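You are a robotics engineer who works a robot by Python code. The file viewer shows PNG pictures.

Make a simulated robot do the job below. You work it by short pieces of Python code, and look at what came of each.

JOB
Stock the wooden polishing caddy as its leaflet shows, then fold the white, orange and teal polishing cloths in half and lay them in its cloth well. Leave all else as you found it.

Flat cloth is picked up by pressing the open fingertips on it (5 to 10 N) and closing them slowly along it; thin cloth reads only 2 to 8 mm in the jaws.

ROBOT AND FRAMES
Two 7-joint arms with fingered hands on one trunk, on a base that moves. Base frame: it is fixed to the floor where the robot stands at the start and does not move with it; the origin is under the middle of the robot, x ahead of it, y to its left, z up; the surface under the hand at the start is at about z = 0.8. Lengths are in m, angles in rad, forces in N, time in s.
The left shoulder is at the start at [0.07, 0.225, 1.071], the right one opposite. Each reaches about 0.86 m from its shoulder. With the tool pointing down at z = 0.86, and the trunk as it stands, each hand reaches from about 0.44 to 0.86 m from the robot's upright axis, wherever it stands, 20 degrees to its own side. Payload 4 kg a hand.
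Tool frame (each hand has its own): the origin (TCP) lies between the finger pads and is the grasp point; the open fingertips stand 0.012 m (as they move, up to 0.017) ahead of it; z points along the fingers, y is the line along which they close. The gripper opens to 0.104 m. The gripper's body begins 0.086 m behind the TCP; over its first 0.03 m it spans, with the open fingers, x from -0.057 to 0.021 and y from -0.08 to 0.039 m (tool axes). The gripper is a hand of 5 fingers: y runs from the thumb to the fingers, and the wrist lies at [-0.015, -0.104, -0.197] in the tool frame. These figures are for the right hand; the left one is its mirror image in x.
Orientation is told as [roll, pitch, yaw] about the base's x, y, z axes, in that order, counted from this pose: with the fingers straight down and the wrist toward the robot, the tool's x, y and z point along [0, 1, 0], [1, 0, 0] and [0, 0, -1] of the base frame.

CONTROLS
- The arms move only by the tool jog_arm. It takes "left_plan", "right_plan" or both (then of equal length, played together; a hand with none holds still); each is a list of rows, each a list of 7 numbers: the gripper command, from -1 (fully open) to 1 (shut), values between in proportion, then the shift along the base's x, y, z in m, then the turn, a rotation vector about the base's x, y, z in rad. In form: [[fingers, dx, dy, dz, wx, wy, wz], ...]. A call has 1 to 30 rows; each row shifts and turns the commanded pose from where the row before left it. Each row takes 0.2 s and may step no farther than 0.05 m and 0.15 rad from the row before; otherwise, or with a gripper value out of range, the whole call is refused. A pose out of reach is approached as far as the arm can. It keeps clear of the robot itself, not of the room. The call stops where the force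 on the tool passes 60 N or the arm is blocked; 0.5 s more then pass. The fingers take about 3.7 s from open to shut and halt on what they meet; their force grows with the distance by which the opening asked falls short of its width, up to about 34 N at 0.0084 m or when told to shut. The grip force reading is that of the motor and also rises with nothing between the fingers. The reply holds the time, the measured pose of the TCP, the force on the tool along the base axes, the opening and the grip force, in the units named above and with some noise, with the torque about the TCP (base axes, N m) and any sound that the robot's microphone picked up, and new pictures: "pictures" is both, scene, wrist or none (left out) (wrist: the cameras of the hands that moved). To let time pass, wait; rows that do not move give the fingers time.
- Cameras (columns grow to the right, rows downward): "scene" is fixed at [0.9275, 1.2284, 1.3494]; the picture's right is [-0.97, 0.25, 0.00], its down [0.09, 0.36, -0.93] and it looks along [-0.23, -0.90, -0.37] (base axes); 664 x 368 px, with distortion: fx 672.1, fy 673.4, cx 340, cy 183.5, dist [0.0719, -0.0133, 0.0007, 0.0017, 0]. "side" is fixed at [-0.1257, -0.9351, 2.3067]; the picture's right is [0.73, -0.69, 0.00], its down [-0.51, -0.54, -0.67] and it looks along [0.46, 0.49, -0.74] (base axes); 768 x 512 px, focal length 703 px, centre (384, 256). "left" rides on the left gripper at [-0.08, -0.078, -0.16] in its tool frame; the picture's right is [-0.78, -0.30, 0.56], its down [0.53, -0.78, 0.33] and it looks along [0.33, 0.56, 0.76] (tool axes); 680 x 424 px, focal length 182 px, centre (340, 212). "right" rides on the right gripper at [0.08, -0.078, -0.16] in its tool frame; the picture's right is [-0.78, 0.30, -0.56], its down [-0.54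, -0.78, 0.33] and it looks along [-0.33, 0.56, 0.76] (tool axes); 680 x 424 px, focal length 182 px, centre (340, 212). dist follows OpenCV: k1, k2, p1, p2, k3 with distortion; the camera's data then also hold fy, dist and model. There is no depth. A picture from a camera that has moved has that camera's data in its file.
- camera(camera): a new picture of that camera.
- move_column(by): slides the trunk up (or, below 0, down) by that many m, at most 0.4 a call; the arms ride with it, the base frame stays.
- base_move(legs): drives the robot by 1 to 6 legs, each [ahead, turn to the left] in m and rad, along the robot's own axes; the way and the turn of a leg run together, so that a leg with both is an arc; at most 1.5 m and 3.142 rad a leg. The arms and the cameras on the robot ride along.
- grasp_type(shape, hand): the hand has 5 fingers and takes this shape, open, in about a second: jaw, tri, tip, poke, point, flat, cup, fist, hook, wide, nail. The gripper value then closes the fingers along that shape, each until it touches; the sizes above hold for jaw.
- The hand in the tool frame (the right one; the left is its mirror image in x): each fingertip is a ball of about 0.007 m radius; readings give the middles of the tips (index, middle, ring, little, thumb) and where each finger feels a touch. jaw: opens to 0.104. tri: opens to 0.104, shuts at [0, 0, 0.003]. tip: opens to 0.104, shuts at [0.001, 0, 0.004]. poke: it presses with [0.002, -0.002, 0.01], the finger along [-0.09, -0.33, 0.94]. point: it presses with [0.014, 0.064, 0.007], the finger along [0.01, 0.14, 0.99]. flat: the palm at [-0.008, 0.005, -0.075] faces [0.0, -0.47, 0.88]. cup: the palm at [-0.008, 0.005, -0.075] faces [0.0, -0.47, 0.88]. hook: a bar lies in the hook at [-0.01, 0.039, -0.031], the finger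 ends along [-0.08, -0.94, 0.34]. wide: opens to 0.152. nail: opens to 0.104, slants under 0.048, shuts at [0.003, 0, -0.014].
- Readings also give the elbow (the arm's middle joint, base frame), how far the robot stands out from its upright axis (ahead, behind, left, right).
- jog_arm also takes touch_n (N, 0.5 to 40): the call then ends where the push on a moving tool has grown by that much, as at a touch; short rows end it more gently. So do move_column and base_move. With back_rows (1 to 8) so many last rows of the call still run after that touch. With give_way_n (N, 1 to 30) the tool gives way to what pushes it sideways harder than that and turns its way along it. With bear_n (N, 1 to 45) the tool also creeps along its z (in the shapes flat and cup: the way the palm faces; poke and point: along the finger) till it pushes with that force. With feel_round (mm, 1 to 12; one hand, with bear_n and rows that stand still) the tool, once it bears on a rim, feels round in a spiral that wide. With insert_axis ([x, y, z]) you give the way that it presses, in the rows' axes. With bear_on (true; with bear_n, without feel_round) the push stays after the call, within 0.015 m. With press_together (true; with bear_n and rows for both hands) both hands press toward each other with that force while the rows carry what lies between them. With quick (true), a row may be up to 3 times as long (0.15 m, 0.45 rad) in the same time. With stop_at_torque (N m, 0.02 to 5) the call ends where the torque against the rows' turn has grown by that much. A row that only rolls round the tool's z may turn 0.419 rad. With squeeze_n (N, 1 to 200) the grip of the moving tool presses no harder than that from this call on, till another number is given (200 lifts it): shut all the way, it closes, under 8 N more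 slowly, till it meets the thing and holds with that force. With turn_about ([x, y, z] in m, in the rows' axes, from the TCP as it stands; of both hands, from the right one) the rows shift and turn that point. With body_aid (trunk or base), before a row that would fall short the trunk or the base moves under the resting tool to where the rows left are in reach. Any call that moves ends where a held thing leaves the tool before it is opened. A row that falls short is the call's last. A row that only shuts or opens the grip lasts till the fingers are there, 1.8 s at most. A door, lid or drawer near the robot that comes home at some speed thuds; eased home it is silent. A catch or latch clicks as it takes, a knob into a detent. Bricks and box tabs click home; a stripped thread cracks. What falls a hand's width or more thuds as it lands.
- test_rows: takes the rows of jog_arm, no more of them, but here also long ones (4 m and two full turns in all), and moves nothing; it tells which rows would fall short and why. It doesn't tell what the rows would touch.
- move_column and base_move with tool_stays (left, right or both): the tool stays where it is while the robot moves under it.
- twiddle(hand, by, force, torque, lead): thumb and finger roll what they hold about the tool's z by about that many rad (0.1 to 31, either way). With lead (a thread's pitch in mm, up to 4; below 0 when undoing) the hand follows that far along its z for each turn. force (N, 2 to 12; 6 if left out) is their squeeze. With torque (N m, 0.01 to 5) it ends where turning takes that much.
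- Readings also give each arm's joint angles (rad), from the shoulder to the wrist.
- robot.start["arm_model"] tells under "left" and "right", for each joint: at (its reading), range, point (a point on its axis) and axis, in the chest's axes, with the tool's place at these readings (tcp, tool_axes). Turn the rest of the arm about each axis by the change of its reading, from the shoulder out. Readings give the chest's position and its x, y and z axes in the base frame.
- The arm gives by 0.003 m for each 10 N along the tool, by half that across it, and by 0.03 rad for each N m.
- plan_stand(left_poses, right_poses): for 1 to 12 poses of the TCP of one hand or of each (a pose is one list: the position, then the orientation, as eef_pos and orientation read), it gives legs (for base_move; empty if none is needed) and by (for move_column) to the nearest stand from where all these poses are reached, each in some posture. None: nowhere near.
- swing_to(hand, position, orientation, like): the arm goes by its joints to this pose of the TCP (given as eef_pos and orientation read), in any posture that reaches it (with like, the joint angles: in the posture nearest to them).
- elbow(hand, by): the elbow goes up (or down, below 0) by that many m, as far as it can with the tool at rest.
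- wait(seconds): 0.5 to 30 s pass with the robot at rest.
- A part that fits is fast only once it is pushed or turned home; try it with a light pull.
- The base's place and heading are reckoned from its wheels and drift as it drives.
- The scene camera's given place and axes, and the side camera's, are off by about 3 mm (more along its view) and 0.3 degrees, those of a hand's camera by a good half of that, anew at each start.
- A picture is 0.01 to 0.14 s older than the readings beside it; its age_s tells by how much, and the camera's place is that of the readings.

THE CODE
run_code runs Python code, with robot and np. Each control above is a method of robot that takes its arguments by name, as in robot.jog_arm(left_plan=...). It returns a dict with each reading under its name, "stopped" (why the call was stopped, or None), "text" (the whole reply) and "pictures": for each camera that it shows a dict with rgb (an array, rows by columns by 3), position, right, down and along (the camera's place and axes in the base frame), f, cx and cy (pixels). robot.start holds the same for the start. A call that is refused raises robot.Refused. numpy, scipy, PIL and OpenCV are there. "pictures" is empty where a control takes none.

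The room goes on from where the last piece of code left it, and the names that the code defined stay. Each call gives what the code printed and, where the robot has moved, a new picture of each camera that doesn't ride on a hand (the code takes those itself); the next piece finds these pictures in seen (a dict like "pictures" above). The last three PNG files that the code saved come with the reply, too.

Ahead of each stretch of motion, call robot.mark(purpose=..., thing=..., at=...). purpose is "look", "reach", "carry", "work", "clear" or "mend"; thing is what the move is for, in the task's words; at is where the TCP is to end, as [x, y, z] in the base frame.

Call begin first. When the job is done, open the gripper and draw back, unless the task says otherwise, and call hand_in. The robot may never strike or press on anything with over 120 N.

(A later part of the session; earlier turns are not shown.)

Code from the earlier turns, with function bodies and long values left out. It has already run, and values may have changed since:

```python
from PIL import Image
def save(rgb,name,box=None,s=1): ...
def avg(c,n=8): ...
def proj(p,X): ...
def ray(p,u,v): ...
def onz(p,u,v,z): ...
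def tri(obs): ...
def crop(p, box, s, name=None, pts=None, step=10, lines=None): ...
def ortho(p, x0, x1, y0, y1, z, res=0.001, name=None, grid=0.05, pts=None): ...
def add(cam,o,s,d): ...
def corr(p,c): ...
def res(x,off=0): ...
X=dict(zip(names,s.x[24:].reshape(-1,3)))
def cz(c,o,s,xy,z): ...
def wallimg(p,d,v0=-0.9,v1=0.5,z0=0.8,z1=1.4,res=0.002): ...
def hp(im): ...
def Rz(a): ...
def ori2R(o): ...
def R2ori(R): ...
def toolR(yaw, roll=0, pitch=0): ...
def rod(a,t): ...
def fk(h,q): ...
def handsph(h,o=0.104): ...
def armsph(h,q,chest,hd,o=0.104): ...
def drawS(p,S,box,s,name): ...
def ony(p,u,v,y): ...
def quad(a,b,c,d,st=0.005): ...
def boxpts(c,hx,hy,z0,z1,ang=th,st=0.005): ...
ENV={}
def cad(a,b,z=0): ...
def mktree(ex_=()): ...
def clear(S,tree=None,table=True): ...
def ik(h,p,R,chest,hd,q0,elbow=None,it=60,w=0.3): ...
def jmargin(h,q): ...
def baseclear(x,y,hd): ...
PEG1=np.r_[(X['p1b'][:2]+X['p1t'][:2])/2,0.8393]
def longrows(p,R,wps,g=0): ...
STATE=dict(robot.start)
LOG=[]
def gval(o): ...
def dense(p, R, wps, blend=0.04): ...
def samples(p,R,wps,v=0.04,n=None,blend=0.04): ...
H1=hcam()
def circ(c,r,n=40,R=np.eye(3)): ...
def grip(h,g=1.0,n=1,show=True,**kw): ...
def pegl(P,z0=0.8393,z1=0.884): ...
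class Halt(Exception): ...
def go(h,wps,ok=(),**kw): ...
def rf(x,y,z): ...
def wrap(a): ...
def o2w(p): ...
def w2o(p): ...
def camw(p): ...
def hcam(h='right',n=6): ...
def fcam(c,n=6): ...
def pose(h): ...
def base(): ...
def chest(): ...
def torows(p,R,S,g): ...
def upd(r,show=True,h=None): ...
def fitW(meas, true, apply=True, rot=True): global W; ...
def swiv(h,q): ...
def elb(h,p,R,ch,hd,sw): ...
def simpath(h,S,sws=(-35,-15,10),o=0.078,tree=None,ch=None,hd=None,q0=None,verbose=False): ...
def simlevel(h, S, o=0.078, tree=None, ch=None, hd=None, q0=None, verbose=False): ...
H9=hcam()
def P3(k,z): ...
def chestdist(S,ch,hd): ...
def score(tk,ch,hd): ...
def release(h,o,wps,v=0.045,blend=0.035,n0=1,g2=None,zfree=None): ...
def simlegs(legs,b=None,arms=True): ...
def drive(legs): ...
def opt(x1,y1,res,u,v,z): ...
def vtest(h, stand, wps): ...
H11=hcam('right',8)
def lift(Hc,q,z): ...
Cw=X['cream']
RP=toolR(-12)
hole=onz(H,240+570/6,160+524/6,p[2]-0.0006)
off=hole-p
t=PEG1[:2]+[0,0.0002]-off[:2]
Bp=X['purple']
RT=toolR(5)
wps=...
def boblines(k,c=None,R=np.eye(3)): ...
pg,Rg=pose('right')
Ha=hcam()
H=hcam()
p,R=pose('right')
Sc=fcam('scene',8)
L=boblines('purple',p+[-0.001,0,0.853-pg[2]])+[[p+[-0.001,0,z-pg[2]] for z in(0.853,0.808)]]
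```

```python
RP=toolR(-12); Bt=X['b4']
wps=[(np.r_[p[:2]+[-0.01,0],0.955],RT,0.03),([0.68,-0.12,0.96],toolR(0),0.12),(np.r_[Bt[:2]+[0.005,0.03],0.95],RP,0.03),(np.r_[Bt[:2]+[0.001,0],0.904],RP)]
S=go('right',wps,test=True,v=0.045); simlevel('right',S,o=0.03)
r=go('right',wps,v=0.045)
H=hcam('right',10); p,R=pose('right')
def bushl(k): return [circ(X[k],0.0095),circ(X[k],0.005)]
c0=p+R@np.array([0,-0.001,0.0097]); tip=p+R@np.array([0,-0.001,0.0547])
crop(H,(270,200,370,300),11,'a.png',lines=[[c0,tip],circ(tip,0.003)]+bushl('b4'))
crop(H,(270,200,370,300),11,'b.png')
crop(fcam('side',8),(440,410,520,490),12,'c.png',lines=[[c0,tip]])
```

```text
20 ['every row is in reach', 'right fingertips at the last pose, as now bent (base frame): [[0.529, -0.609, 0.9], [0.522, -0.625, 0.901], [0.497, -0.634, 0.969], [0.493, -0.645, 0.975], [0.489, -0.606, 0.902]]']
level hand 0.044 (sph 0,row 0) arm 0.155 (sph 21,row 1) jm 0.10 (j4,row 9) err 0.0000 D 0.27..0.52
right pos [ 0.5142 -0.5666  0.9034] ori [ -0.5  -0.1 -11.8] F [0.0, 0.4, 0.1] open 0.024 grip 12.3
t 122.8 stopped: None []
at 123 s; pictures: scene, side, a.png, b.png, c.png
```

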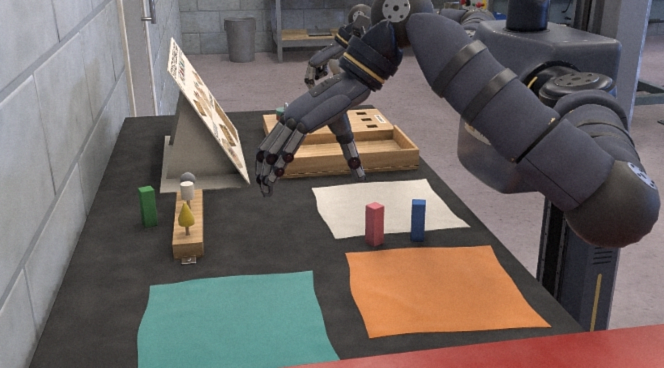

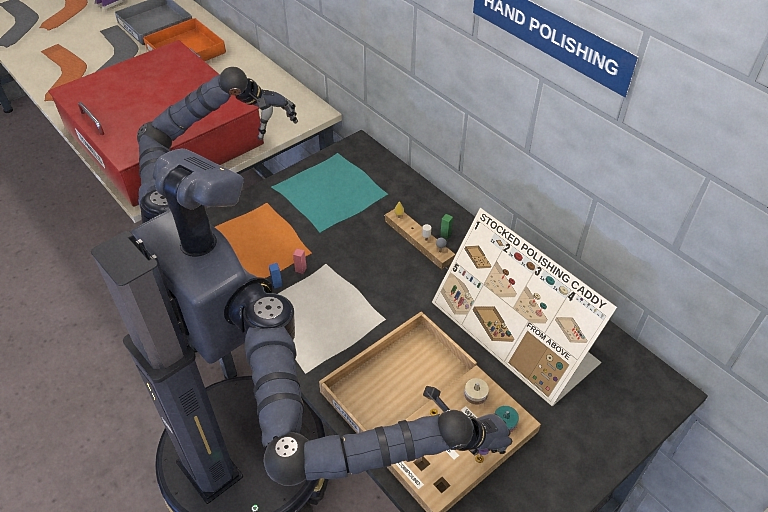

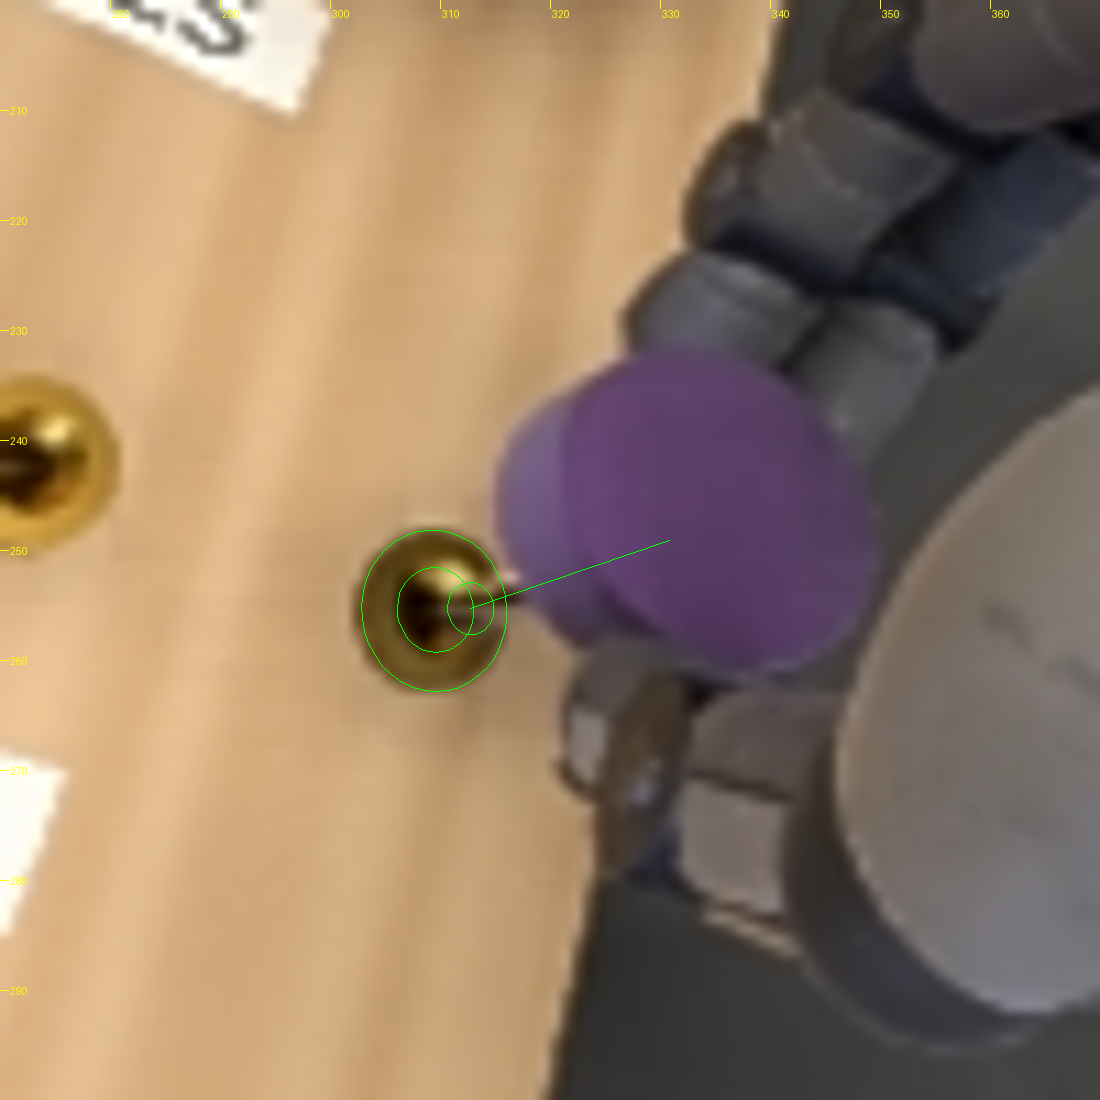

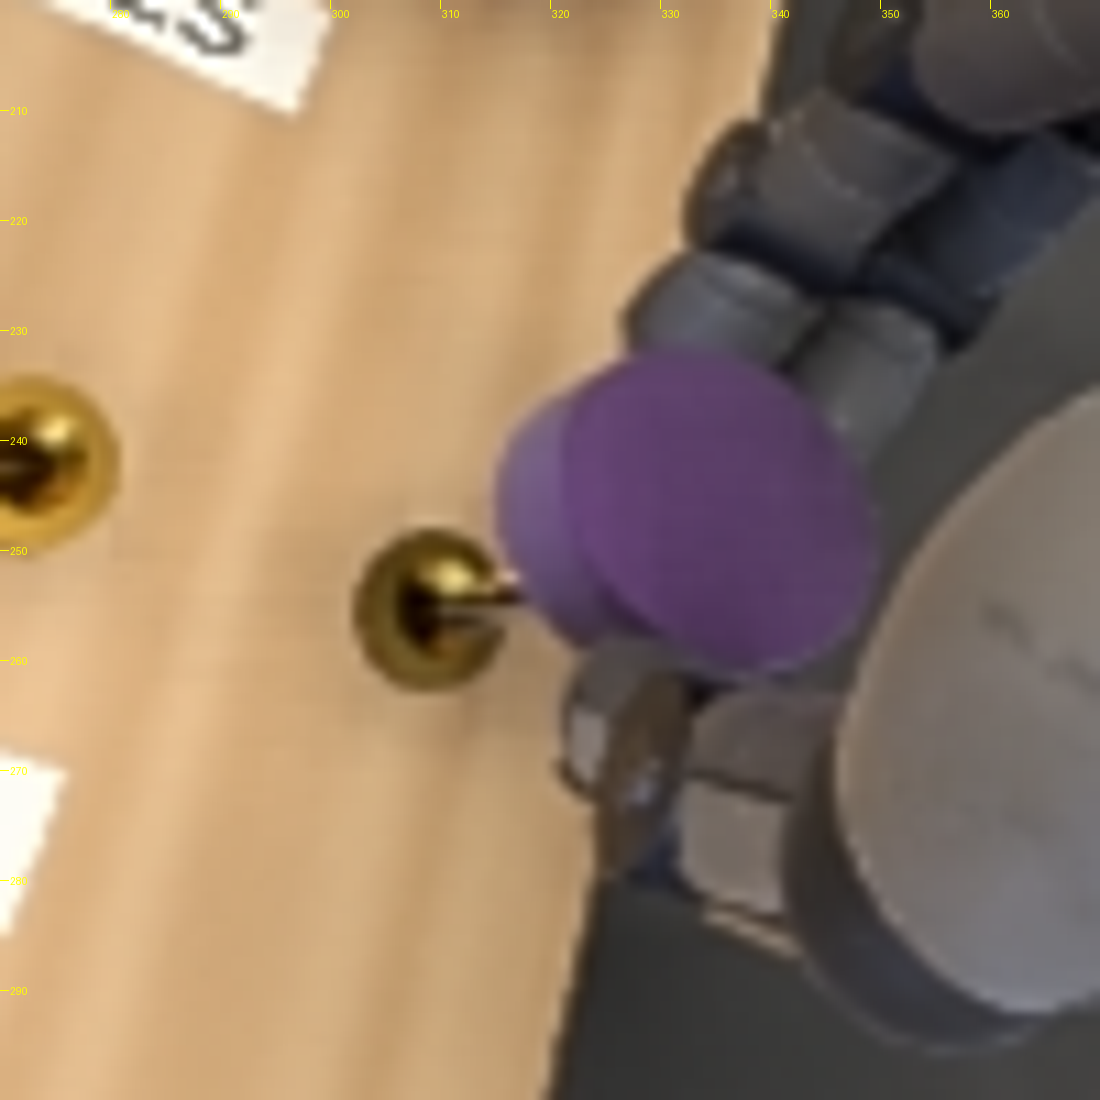

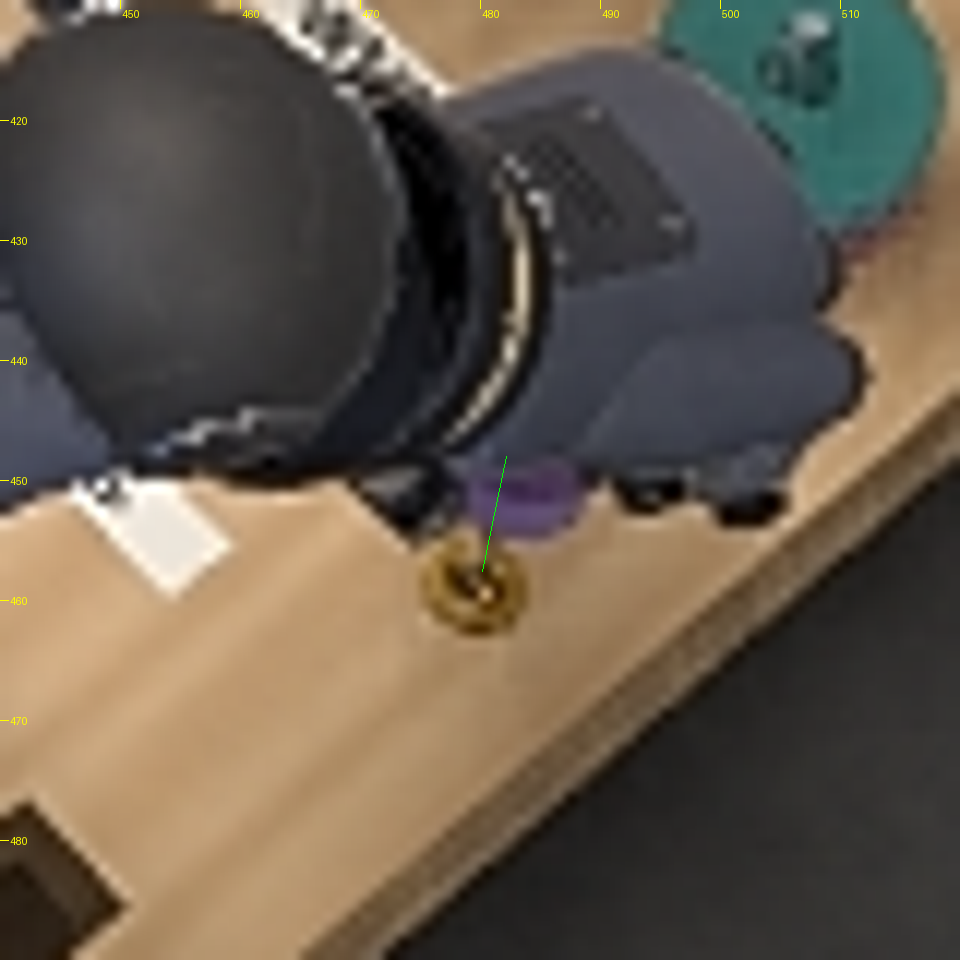

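```python
def insert(h,xy,R,z1,touch=6,v=0.005):
    p,_=pose(h)
    r=go(h,[(np.r_[xy,p[2]-0.004],R,0.002),(np.r_[xy,z1],R)],v=v,touch_n=touch,ok=('touch','push'))
    return pose(h)
t=Bt[:2]+[0,0.0006]-(RP@np.array([0,-0.001,0.0547]))[:2]
p,R=insert('right',t,RP,0.854)
print(STATE['right_touch'],STATE['right_moment'])
H=hcam('right',6)
crop(H,(270,200,370,300),9,'a.png',lines=bushl('b4'))
```

```text
right pos [ 0.5151 -0.5655  0.8676] ori [ -0.1  -0.1 -11.8] F [0.6, -0.7, 2.2] open 0.025 grip 12.0
t 125.4 stopped: stopped in row 11 (right hand): the force on the tool changed by as much as was asked; the commanded pose now lies on the row's line, as far along as the tool got []
Traceback (most recent call last):
  File "code44", line 7, in <module>
    p,R=insert('right',t,RP,0.854)
        ~~~~~~^^^^^^^^^^^^^^^^^^^^
  File "code44", line 4, in insert
    r=go(h,[(np.r_[xy,p[2]-0.004],R,0.002),(np.r_[xy,z1],R)],v=v,touch_n=touch,ok=('touch','push'))
  File "code20", line 11, in go
    if r['stopped'] and not any(k in r['stopped'] for k in ok): raise Halt(r['stopped'])
                                                                ^^^^^^^^^^^^^^^^^^^^^^^^
Halt: stopped in row 11 (right hand): the force on the tool changed by as much as was asked; the commanded pose now lies on the row's line, as far along as the tool got
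at 125 s; pictures: scene, side
```

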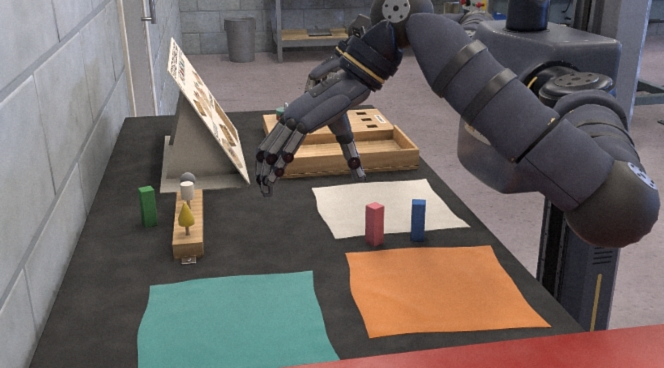

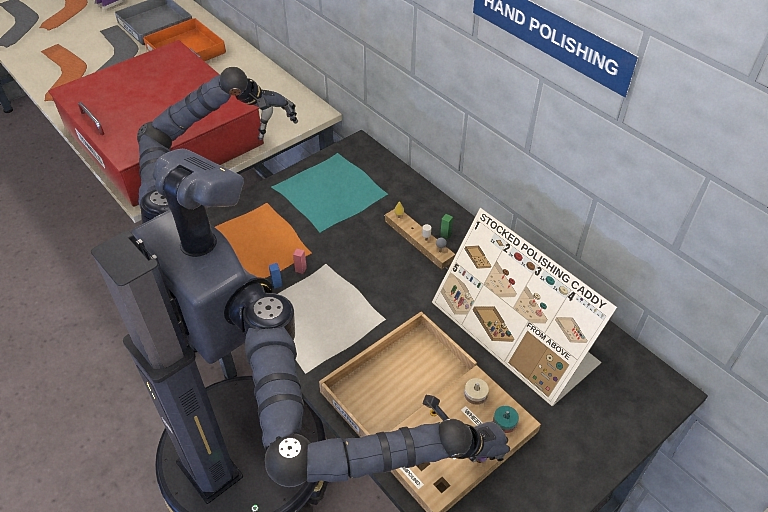

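```python
def insert(h,xy,R,z1,touch=6,v=0.005):
    p,_=pose(h)
    r=go(h,[(np.r_[xy,p[2]-0.004],R,0.002),(np.r_[xy,z1],R)],v=v,touch_n=touch,ok=('force on the tool changed',))
    return pose(h)
print(STATE['right_touch'],STATE['right_moment']); print(LOG[-1][-600:])
H=hcam('right',6)
crop(H,(270,200,370,300),9,'a.png',lines=bushl('b4'))
c=H9['position']; print(c)
# floor depth from H9: apparent shift of the floor edge
for nm,xe,xa in [('s2',0.75-807*0.0004,0.75-843*0.0004),('s3',0.75-818*0.0004,0.75-853*0.0004)]:
    print(nm, c[2]-(c[2]-0.8393)*(xe-c[0])/(xa-c[0]))
def wl(z): return [cad(a,b,z) for a,b in[(0.008,-0.008),(0.322,-0.008),(0.322,-0.202),(0.008,-0.202),(0.008,-0.008)]]
crop(H9,(200,0,420,200),6,'b.png',lines=[wl(0.808),wl(0.851)])
```

```text
[[0.0074, 0.0116, 0.0038], [-0.0057, 0.0117, 0.0032], None, None, [0.0002, -0.0154, 0.0026]] [-0.35, -0.04, 0.01]
6]]
right_joint angles: [1.494, 2.131, -1.571, 1.642, 1.845, -0.894, -0.403]
right_elbow: [0.164, -0.399, 1.085]
right joints allow a turn about the tool's z of: [2.443, -1.745]
trunk travel left (down, up): [-0.568, 0.372]
robot x, y, heading: [0.3173, 0.0994, -0.126]
stands out: [0.58, 0.27, 0.6, 0.75]
chest position: [0.3145, 0.1011, 1.0724]
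chest axes: [[0.9923, -0.1238, 0.0002], [0.1238, 0.9923, -0.0002], [-0.0002, 0.0002, 1.0]]
stopped in row 11 (right hand): the force on the tool changed by as much as was asked; the commanded pose now lies on the row's line, as far along as the tool got
[ 0.56574078 -0.55951122  1.05748053]
s2 0.8598425887457253
s3 0.8587629295046755
at 125 s; pictures: a.png, b.png
```

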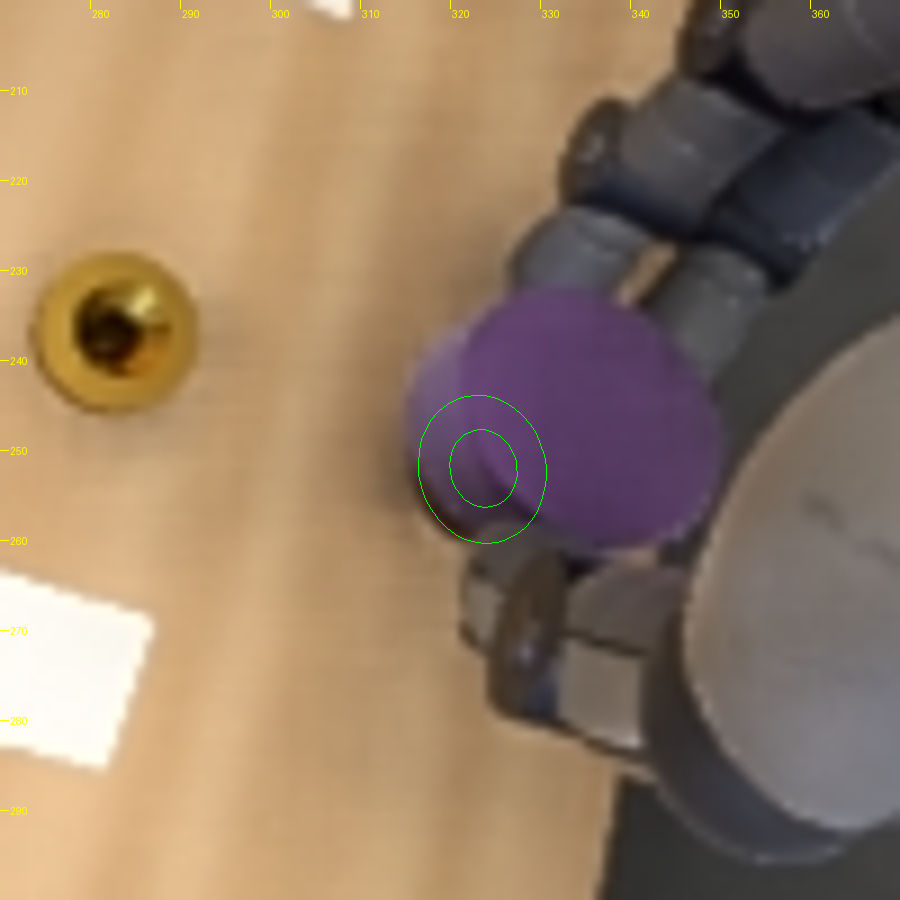

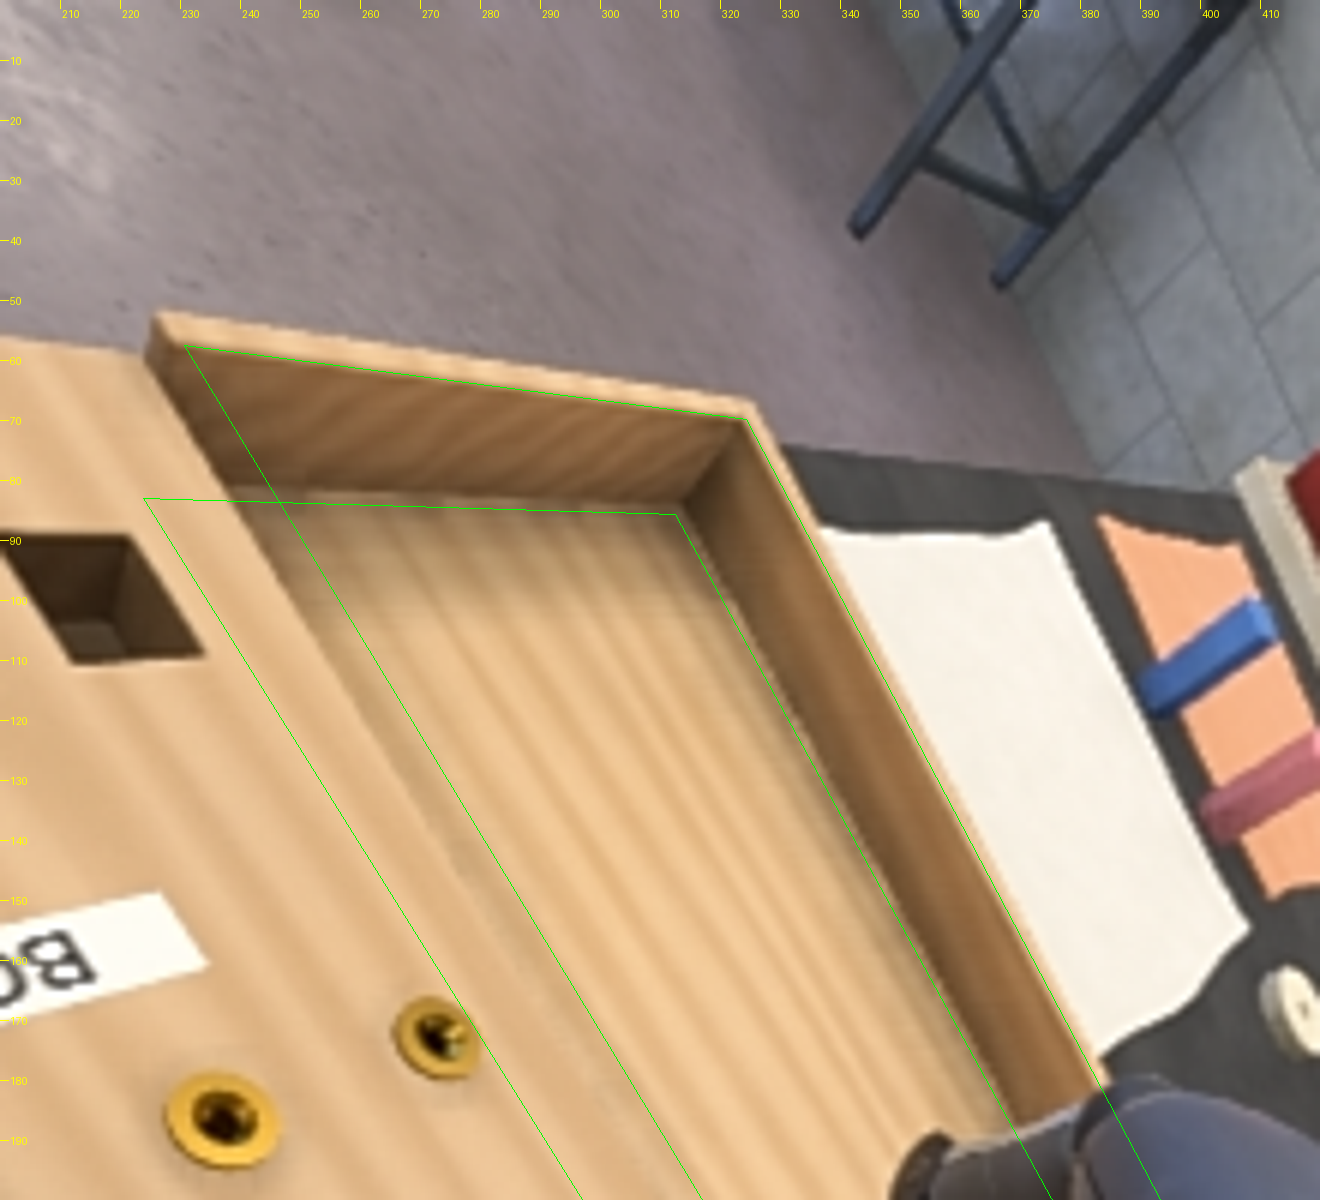

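```python
p,R=pose('right'); Bp=X['grey']; RT=toolR(8)
ENV['purple']=boxpts(X['b4'],.016,.016,0.855,0.871); TREE=mktree()
wps=[(np.r_[p[:2],0.94],R,0.03),([0.68,-0.17,0.955],toolR(0),0.12),(np.r_[Bp[:2]+[-0.02,0],0.95],RT,0.03),(np.r_[Bp[:2]+[0.001,0],0.903],RT)]
simlevel('right',samples(p,R,wps,0.045)[3:],o=0.05)
robot.mark(purpose='reach',thing='grey bob',at=[float(a) for a in w2o(Bp)])
r=release('right',0.050,wps)
H=hcam()
crop(H,(250,180,400,320),7,'a.png',lines=sum([boblines(k) for k in('white','yel','grey')],[]))
crop(fcam('side'),(420,380,540,480),9,'b.png',lines=boblines('purple',np.r_[X['b4'][:2],0.858]))
```

```text
level hand 0.018 (sph 4,row 15) arm 0.111 (sph 27,row 15) jm 0.18 (j4,row 6) err 0.0000 D 0.29..0.49
right pos [ 0.9112 -0.0677  0.9017] ori [0.  0.  7.8] F [-0.3, 0.1, 0.3] open 0.0502 grip 0.2
t 130.8 stopped: None []
at 131 s; pictures: scene, side, a.png, b.png
```

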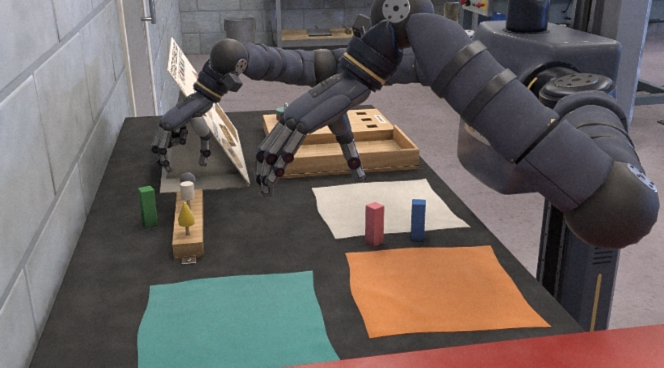

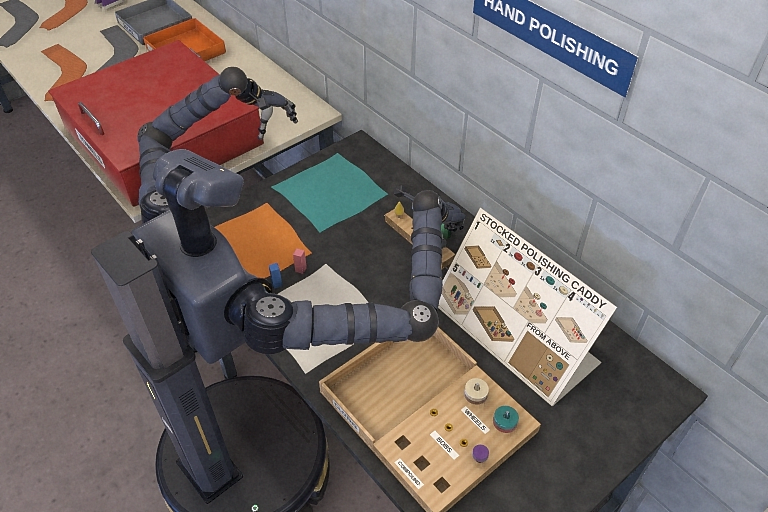

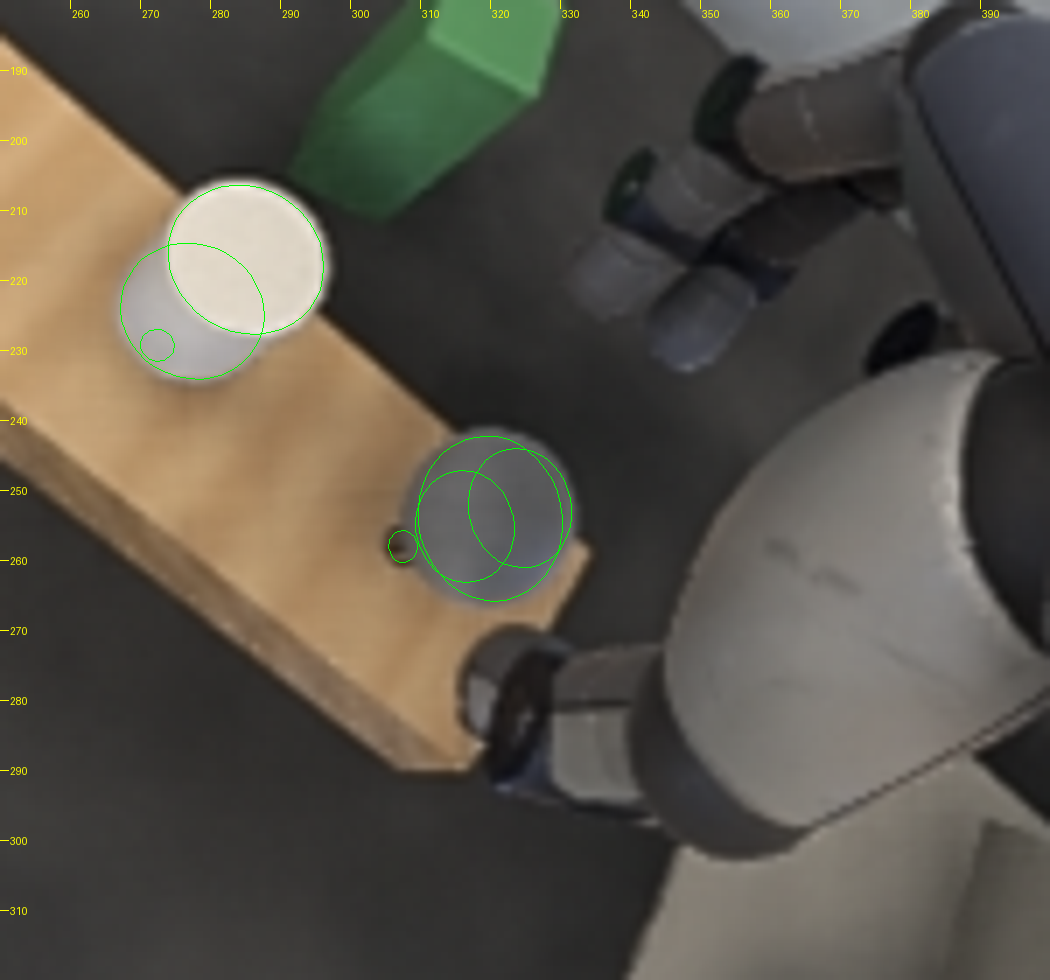

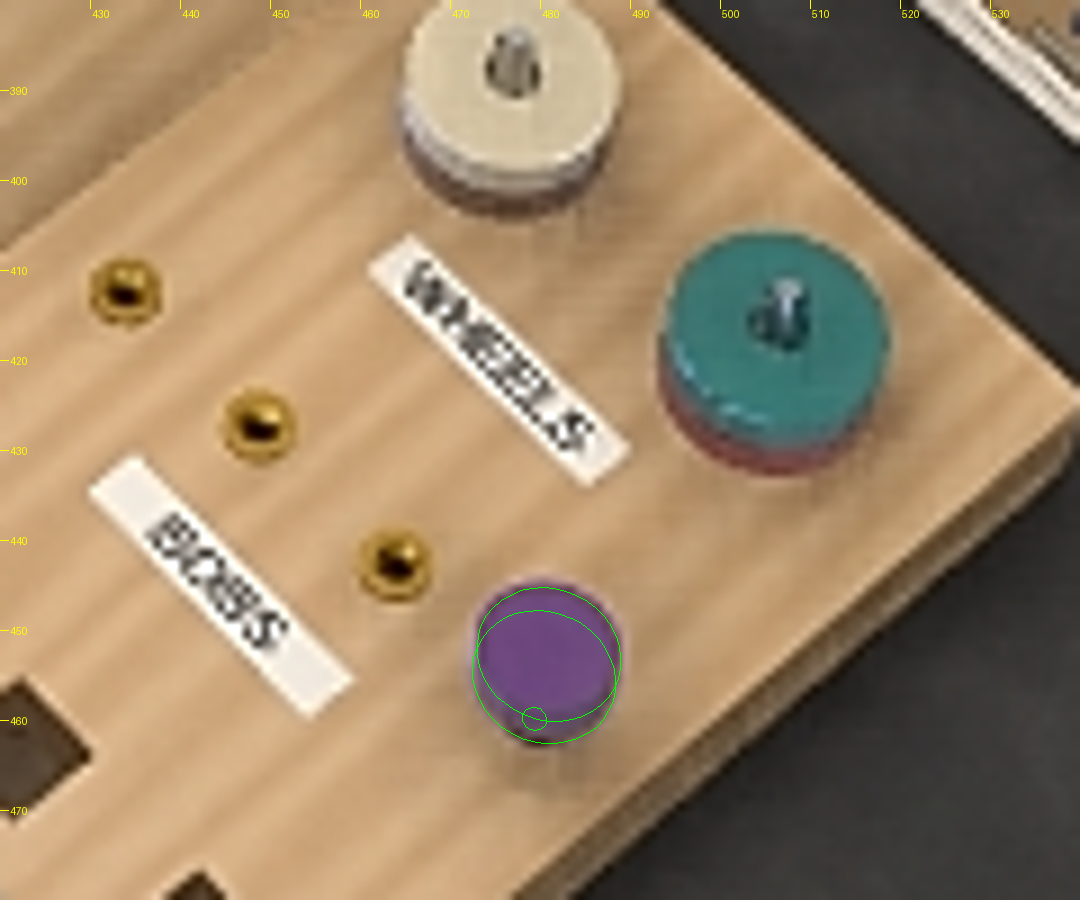

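```python
def bobcarry(k,xy,zg,RT,bush,RP,sq=9):
    r=go('right',[(np.r_[xy,zg],RT)],v=0.012)
    r=grip('right',1.0,3,squeeze_n=sq)
    assert 0.008<STATE['right_opening']<0.04
    pg,Rg=pose('right'); tl=Rg.T@(np.r_[X[k][:2],0.808]-pg); print('tip in tool',tl)
    t=X[bush][:2]-(RP@tl)[:2]; zt=0.8413+0.008+tl[2]
    robot.mark(purpose='carry',thing={'yel':'yellow'}.get(k,k)+' bob',at=[float(a) for a in w2o(np.r_[t,zg+0.005])])
    r=go('right',[(pg+[0,0,0.036],Rg)],v=0.012,show=False)
    wps=[(np.r_[pg[:2]+[-0.005,0],zg+0.09],RT,0.03),([0.68,-0.14,zg+0.097],toolR(0),0.12),(np.r_[t+[0.005,0.03],zg+0.09],RP,0.03),(np.r_[t,zt],RP)]
    r=go('right',wps,v=0.045)
    return tl
def boblook(tl,bush):
    H=hcam('right',10); p,R=pose('right'); tip=p+R@tl; c0=tip-R@[0,0,0.045]
    a=crop(H,(285,215,355,285),10,lines=[[c0,tip],circ(tip,0.003)]+bushl(bush)); b=crop(H,(285,215,355,285),10)
    im=Image.new('RGB',(1400,700)); im.paste(a,(0,0)); im.paste(b,(700,0)); im.save('a.png')
    return H
RP=toolR(-10)
tl=bobcarry('grey',[0.9102,-0.0688],0.8700,RT,'b3',RP)
H=boblook(tl,'b3')
```

```text
right pos [ 0.9105 -0.07    0.87  ] ori [0.  0.  7.8] F [-0.6, 0.0, 1.1] open 0.0502 grip 0.2
t 132.1 stopped: None []
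right pos [ 0.9106 -0.0699  0.8702] ori [0.  0.  7.8] F [-0.6, 0.0, 1.2] open 0.0194 grip 6.9
t 134.4 stopped: None []
{'right_fingertips': [[0.0086, 0.0174, 0.0047], [-0.0092, 0.0155, 0.0039], [-0.0245, -0.0063, -0.0635], [-0.0359, -0.0079, -0.0691], [-0.0003, -0.0182, 0.0027]], 'right_touch': [[0.0075, 0.0121, 0.0054], [-0.0068, 0.0108, 0.0049], None, None, [0.0005, -0.0134, 0.0039]]}
tip in tool [ 0.00084521 -0.00092919  0.0622    ]
right pos [ 0.5165 -0.517   0.9116] ori [  0.1   0.2 -10. ] F [-0.2, 1.0, 0.6] open 0.0206 grip 9.0
t 139.9 stopped: None []
at 140 s; pictures: scene, side, a.png
```

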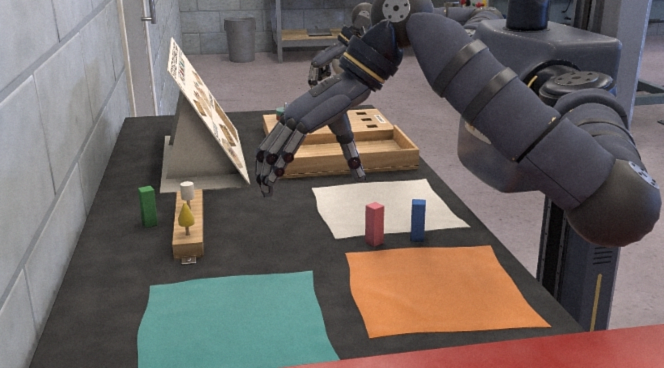

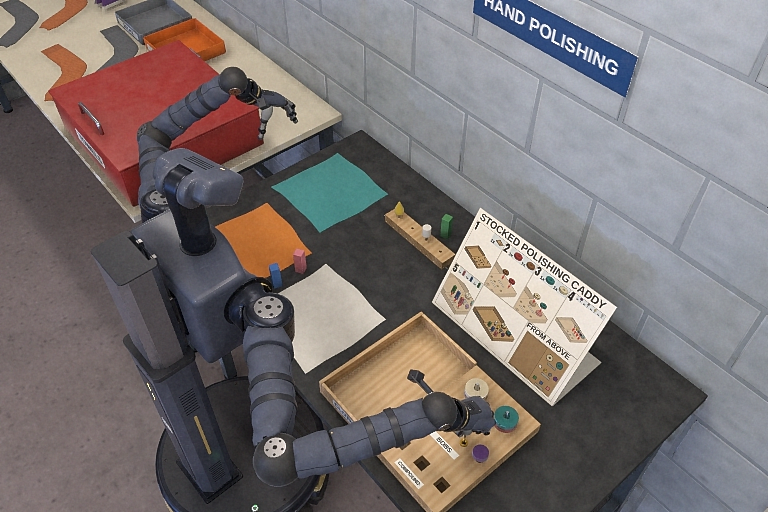

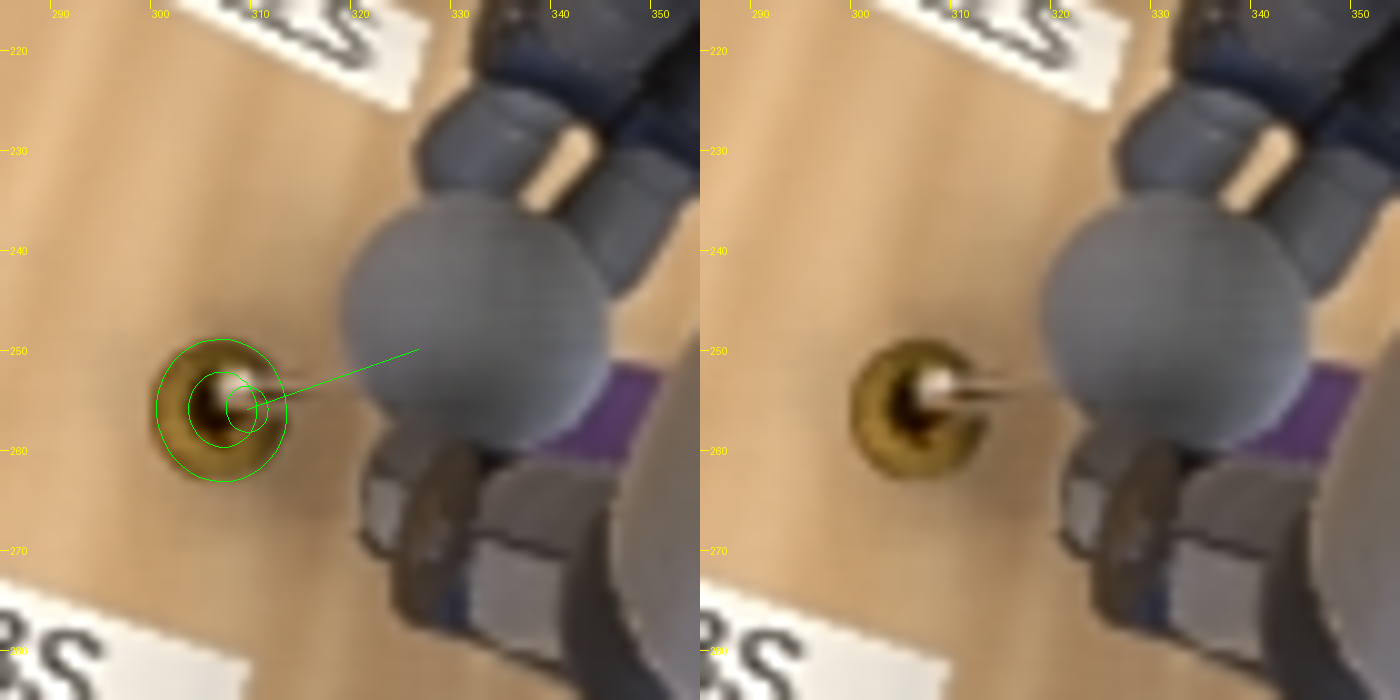

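```python
def bobseat(tl,bush,RP,d=(0,0.0006)):
    t=X[bush][:2]+np.array(d)-(RP@tl)[:2]
    p,R=insert('right',t,RP,0.8105+tl[2])
    print('tip z',round(p[2]-tl[2],4)); assert p[2]-tl[2]<0.8155
    return p,R
p,R=bobseat(tl,'b3',RP,(-0.0005,0.0006))
ENV['grey']=boxpts(X['b3'],.012,.012,0.855,0.887); TREE=mktree()
Bp=X['yel']; RT=toolR(12)
wps=[(np.r_[p[:2],0.945],R,0.03),([0.68,-0.12,0.96],toolR(0),0.12),(np.r_[Bp[:2]+[-0.015,-0.01],0.955],RT,0.025),(np.r_[Bp[:2]+[0.001,0],0.905],RT)]
robot.mark(purpose='reach',thing='yellow bob',at=[float(a) for a in w2o(np.r_[Bp[:2],0.862])])
r=release('right',0.050,wps)
H=hcam()
crop(H,(250,180,400,320),7,'a.png',lines=sum([boblines(k) for k in('white','yel')],[]))
crop(fcam('side'),(420,380,540,480),9,'b.png',lines=boblines('grey',np.r_[X['b3'][:2],0.858]))
```

```text
right pos [ 0.5169 -0.5163  0.8753] ori [-0.1  0.  -9.9] F [0.1, -1.1, 4.3] open 0.0194 grip 9.4
t 142.2 stopped: None []
tip z 0.8131
right pos [0.9212 0.1116 0.9022] ori [-0.1 -0.1 11.8] F [0.3, 0.6, 0.6] open 0.0498 grip 0.1
t 148.5 stopped: None []
at 149 s; pictures: scene, side, a.png, b.png
```

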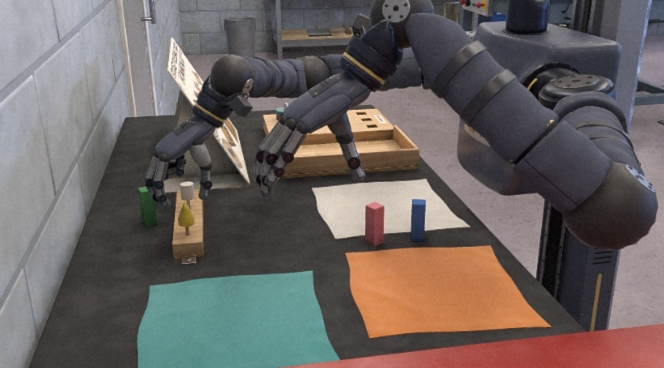

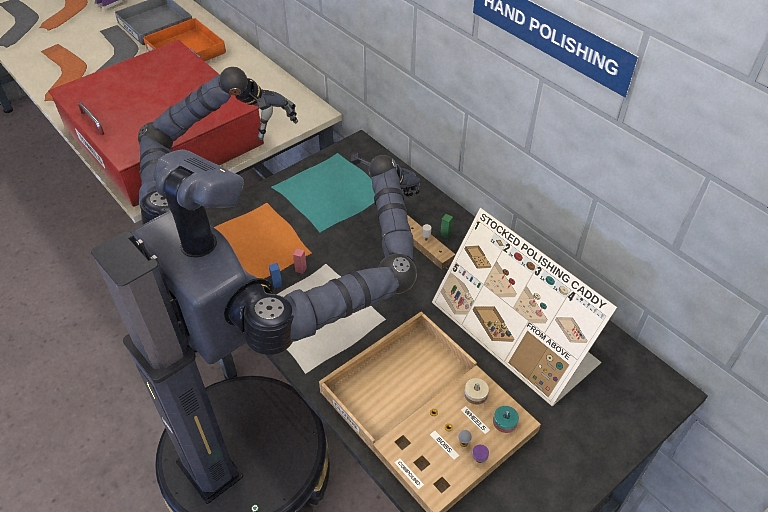

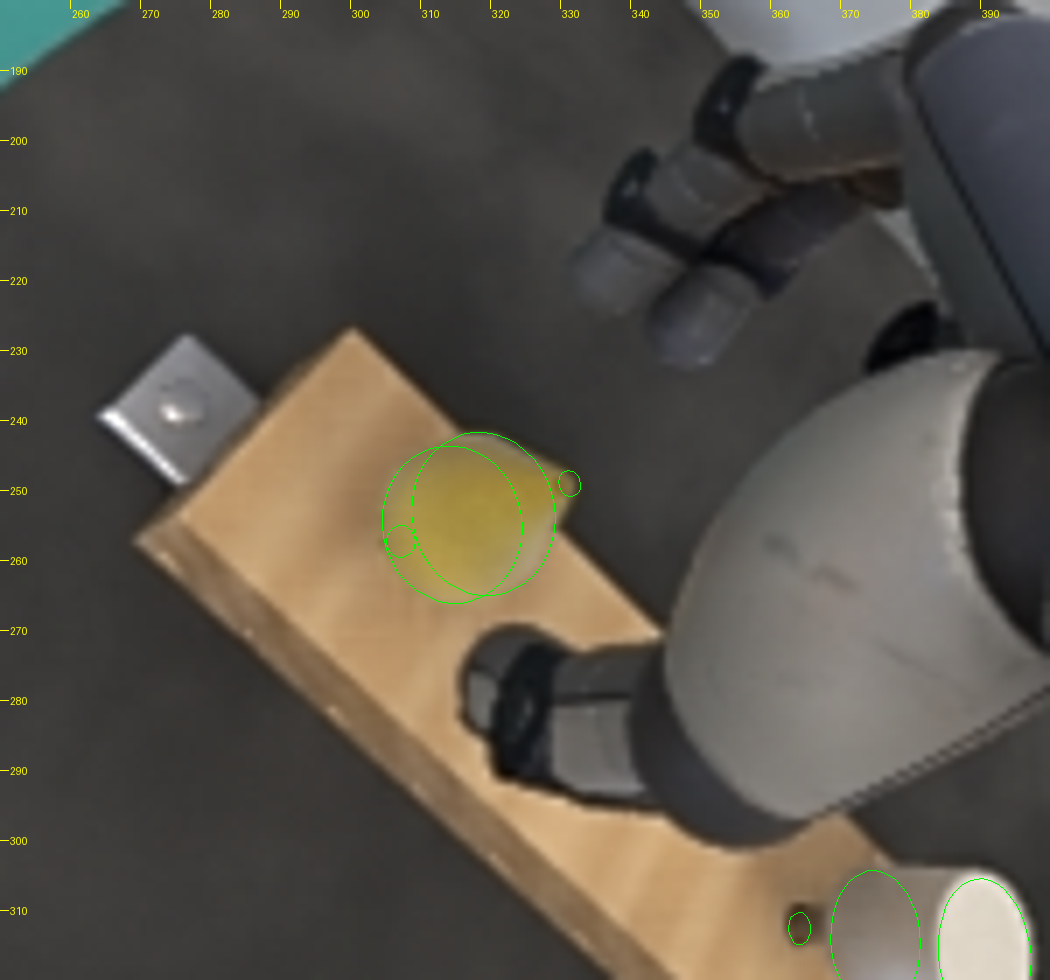

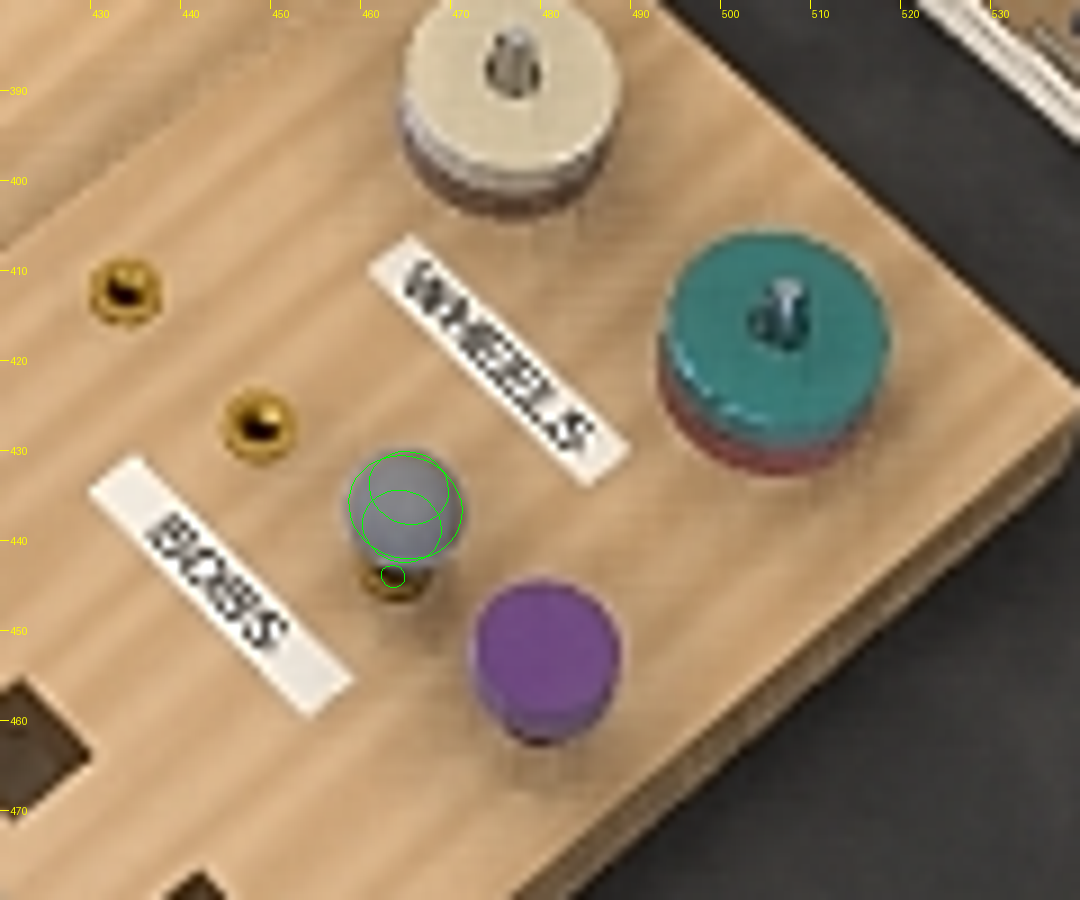

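```python
print('left elbow',o2w(STATE['left_elbow']))
RP=toolR(-10)
tl=bobcarry('yel',[0.9212,0.1114],0.8627,RT,'b2',RP)
H=boblook(tl,'b2'); print('left elbow',o2w(STATE['left_elbow']))
```

```text
left elbow [0.47805206 0.64175348 1.057     ]
right pos [0.9217 0.1117 0.8622] ori [ 0.6  0.1 12.4] F [-0.9, 0.8, 0.8] open 0.0498 grip 0.0
t 150.0 stopped: None []
right pos [0.9215 0.1111 0.8624] ori [ 0.3  0.  12.4] F [-0.6, 0.8, 1.0] open 0.0182 grip 6.5
t 152.3 stopped: None []
{'right_fingertips': [[0.0093, 0.0154, 0.0043], [-0.008, 0.0143, 0.0042], [-0.0252, -0.0073, -0.0633], [-0.0361, -0.0082, -0.0676], [0.0014, -0.0202, 0.0032]], 'right_touch': [[0.0059, 0.0101, 0.0041], [-0.0056, 0.0092, 0.0043], None, None, [-0.0001, -0.0142, 0.0036]]}
tip in tool [-0.00028281 -0.00091798  0.05439927]
right pos [ 0.5202 -0.4663  0.9041] ori [ -0.1  -0.1 -10. ] F [-0.3, 0.6, 0.5] open 0.0164 grip 9.1
t 157.9 stopped: None []
left elbow [0.47596485 0.6425557  1.06      ]
at 158 s; pictures: scene, side, a.png
```

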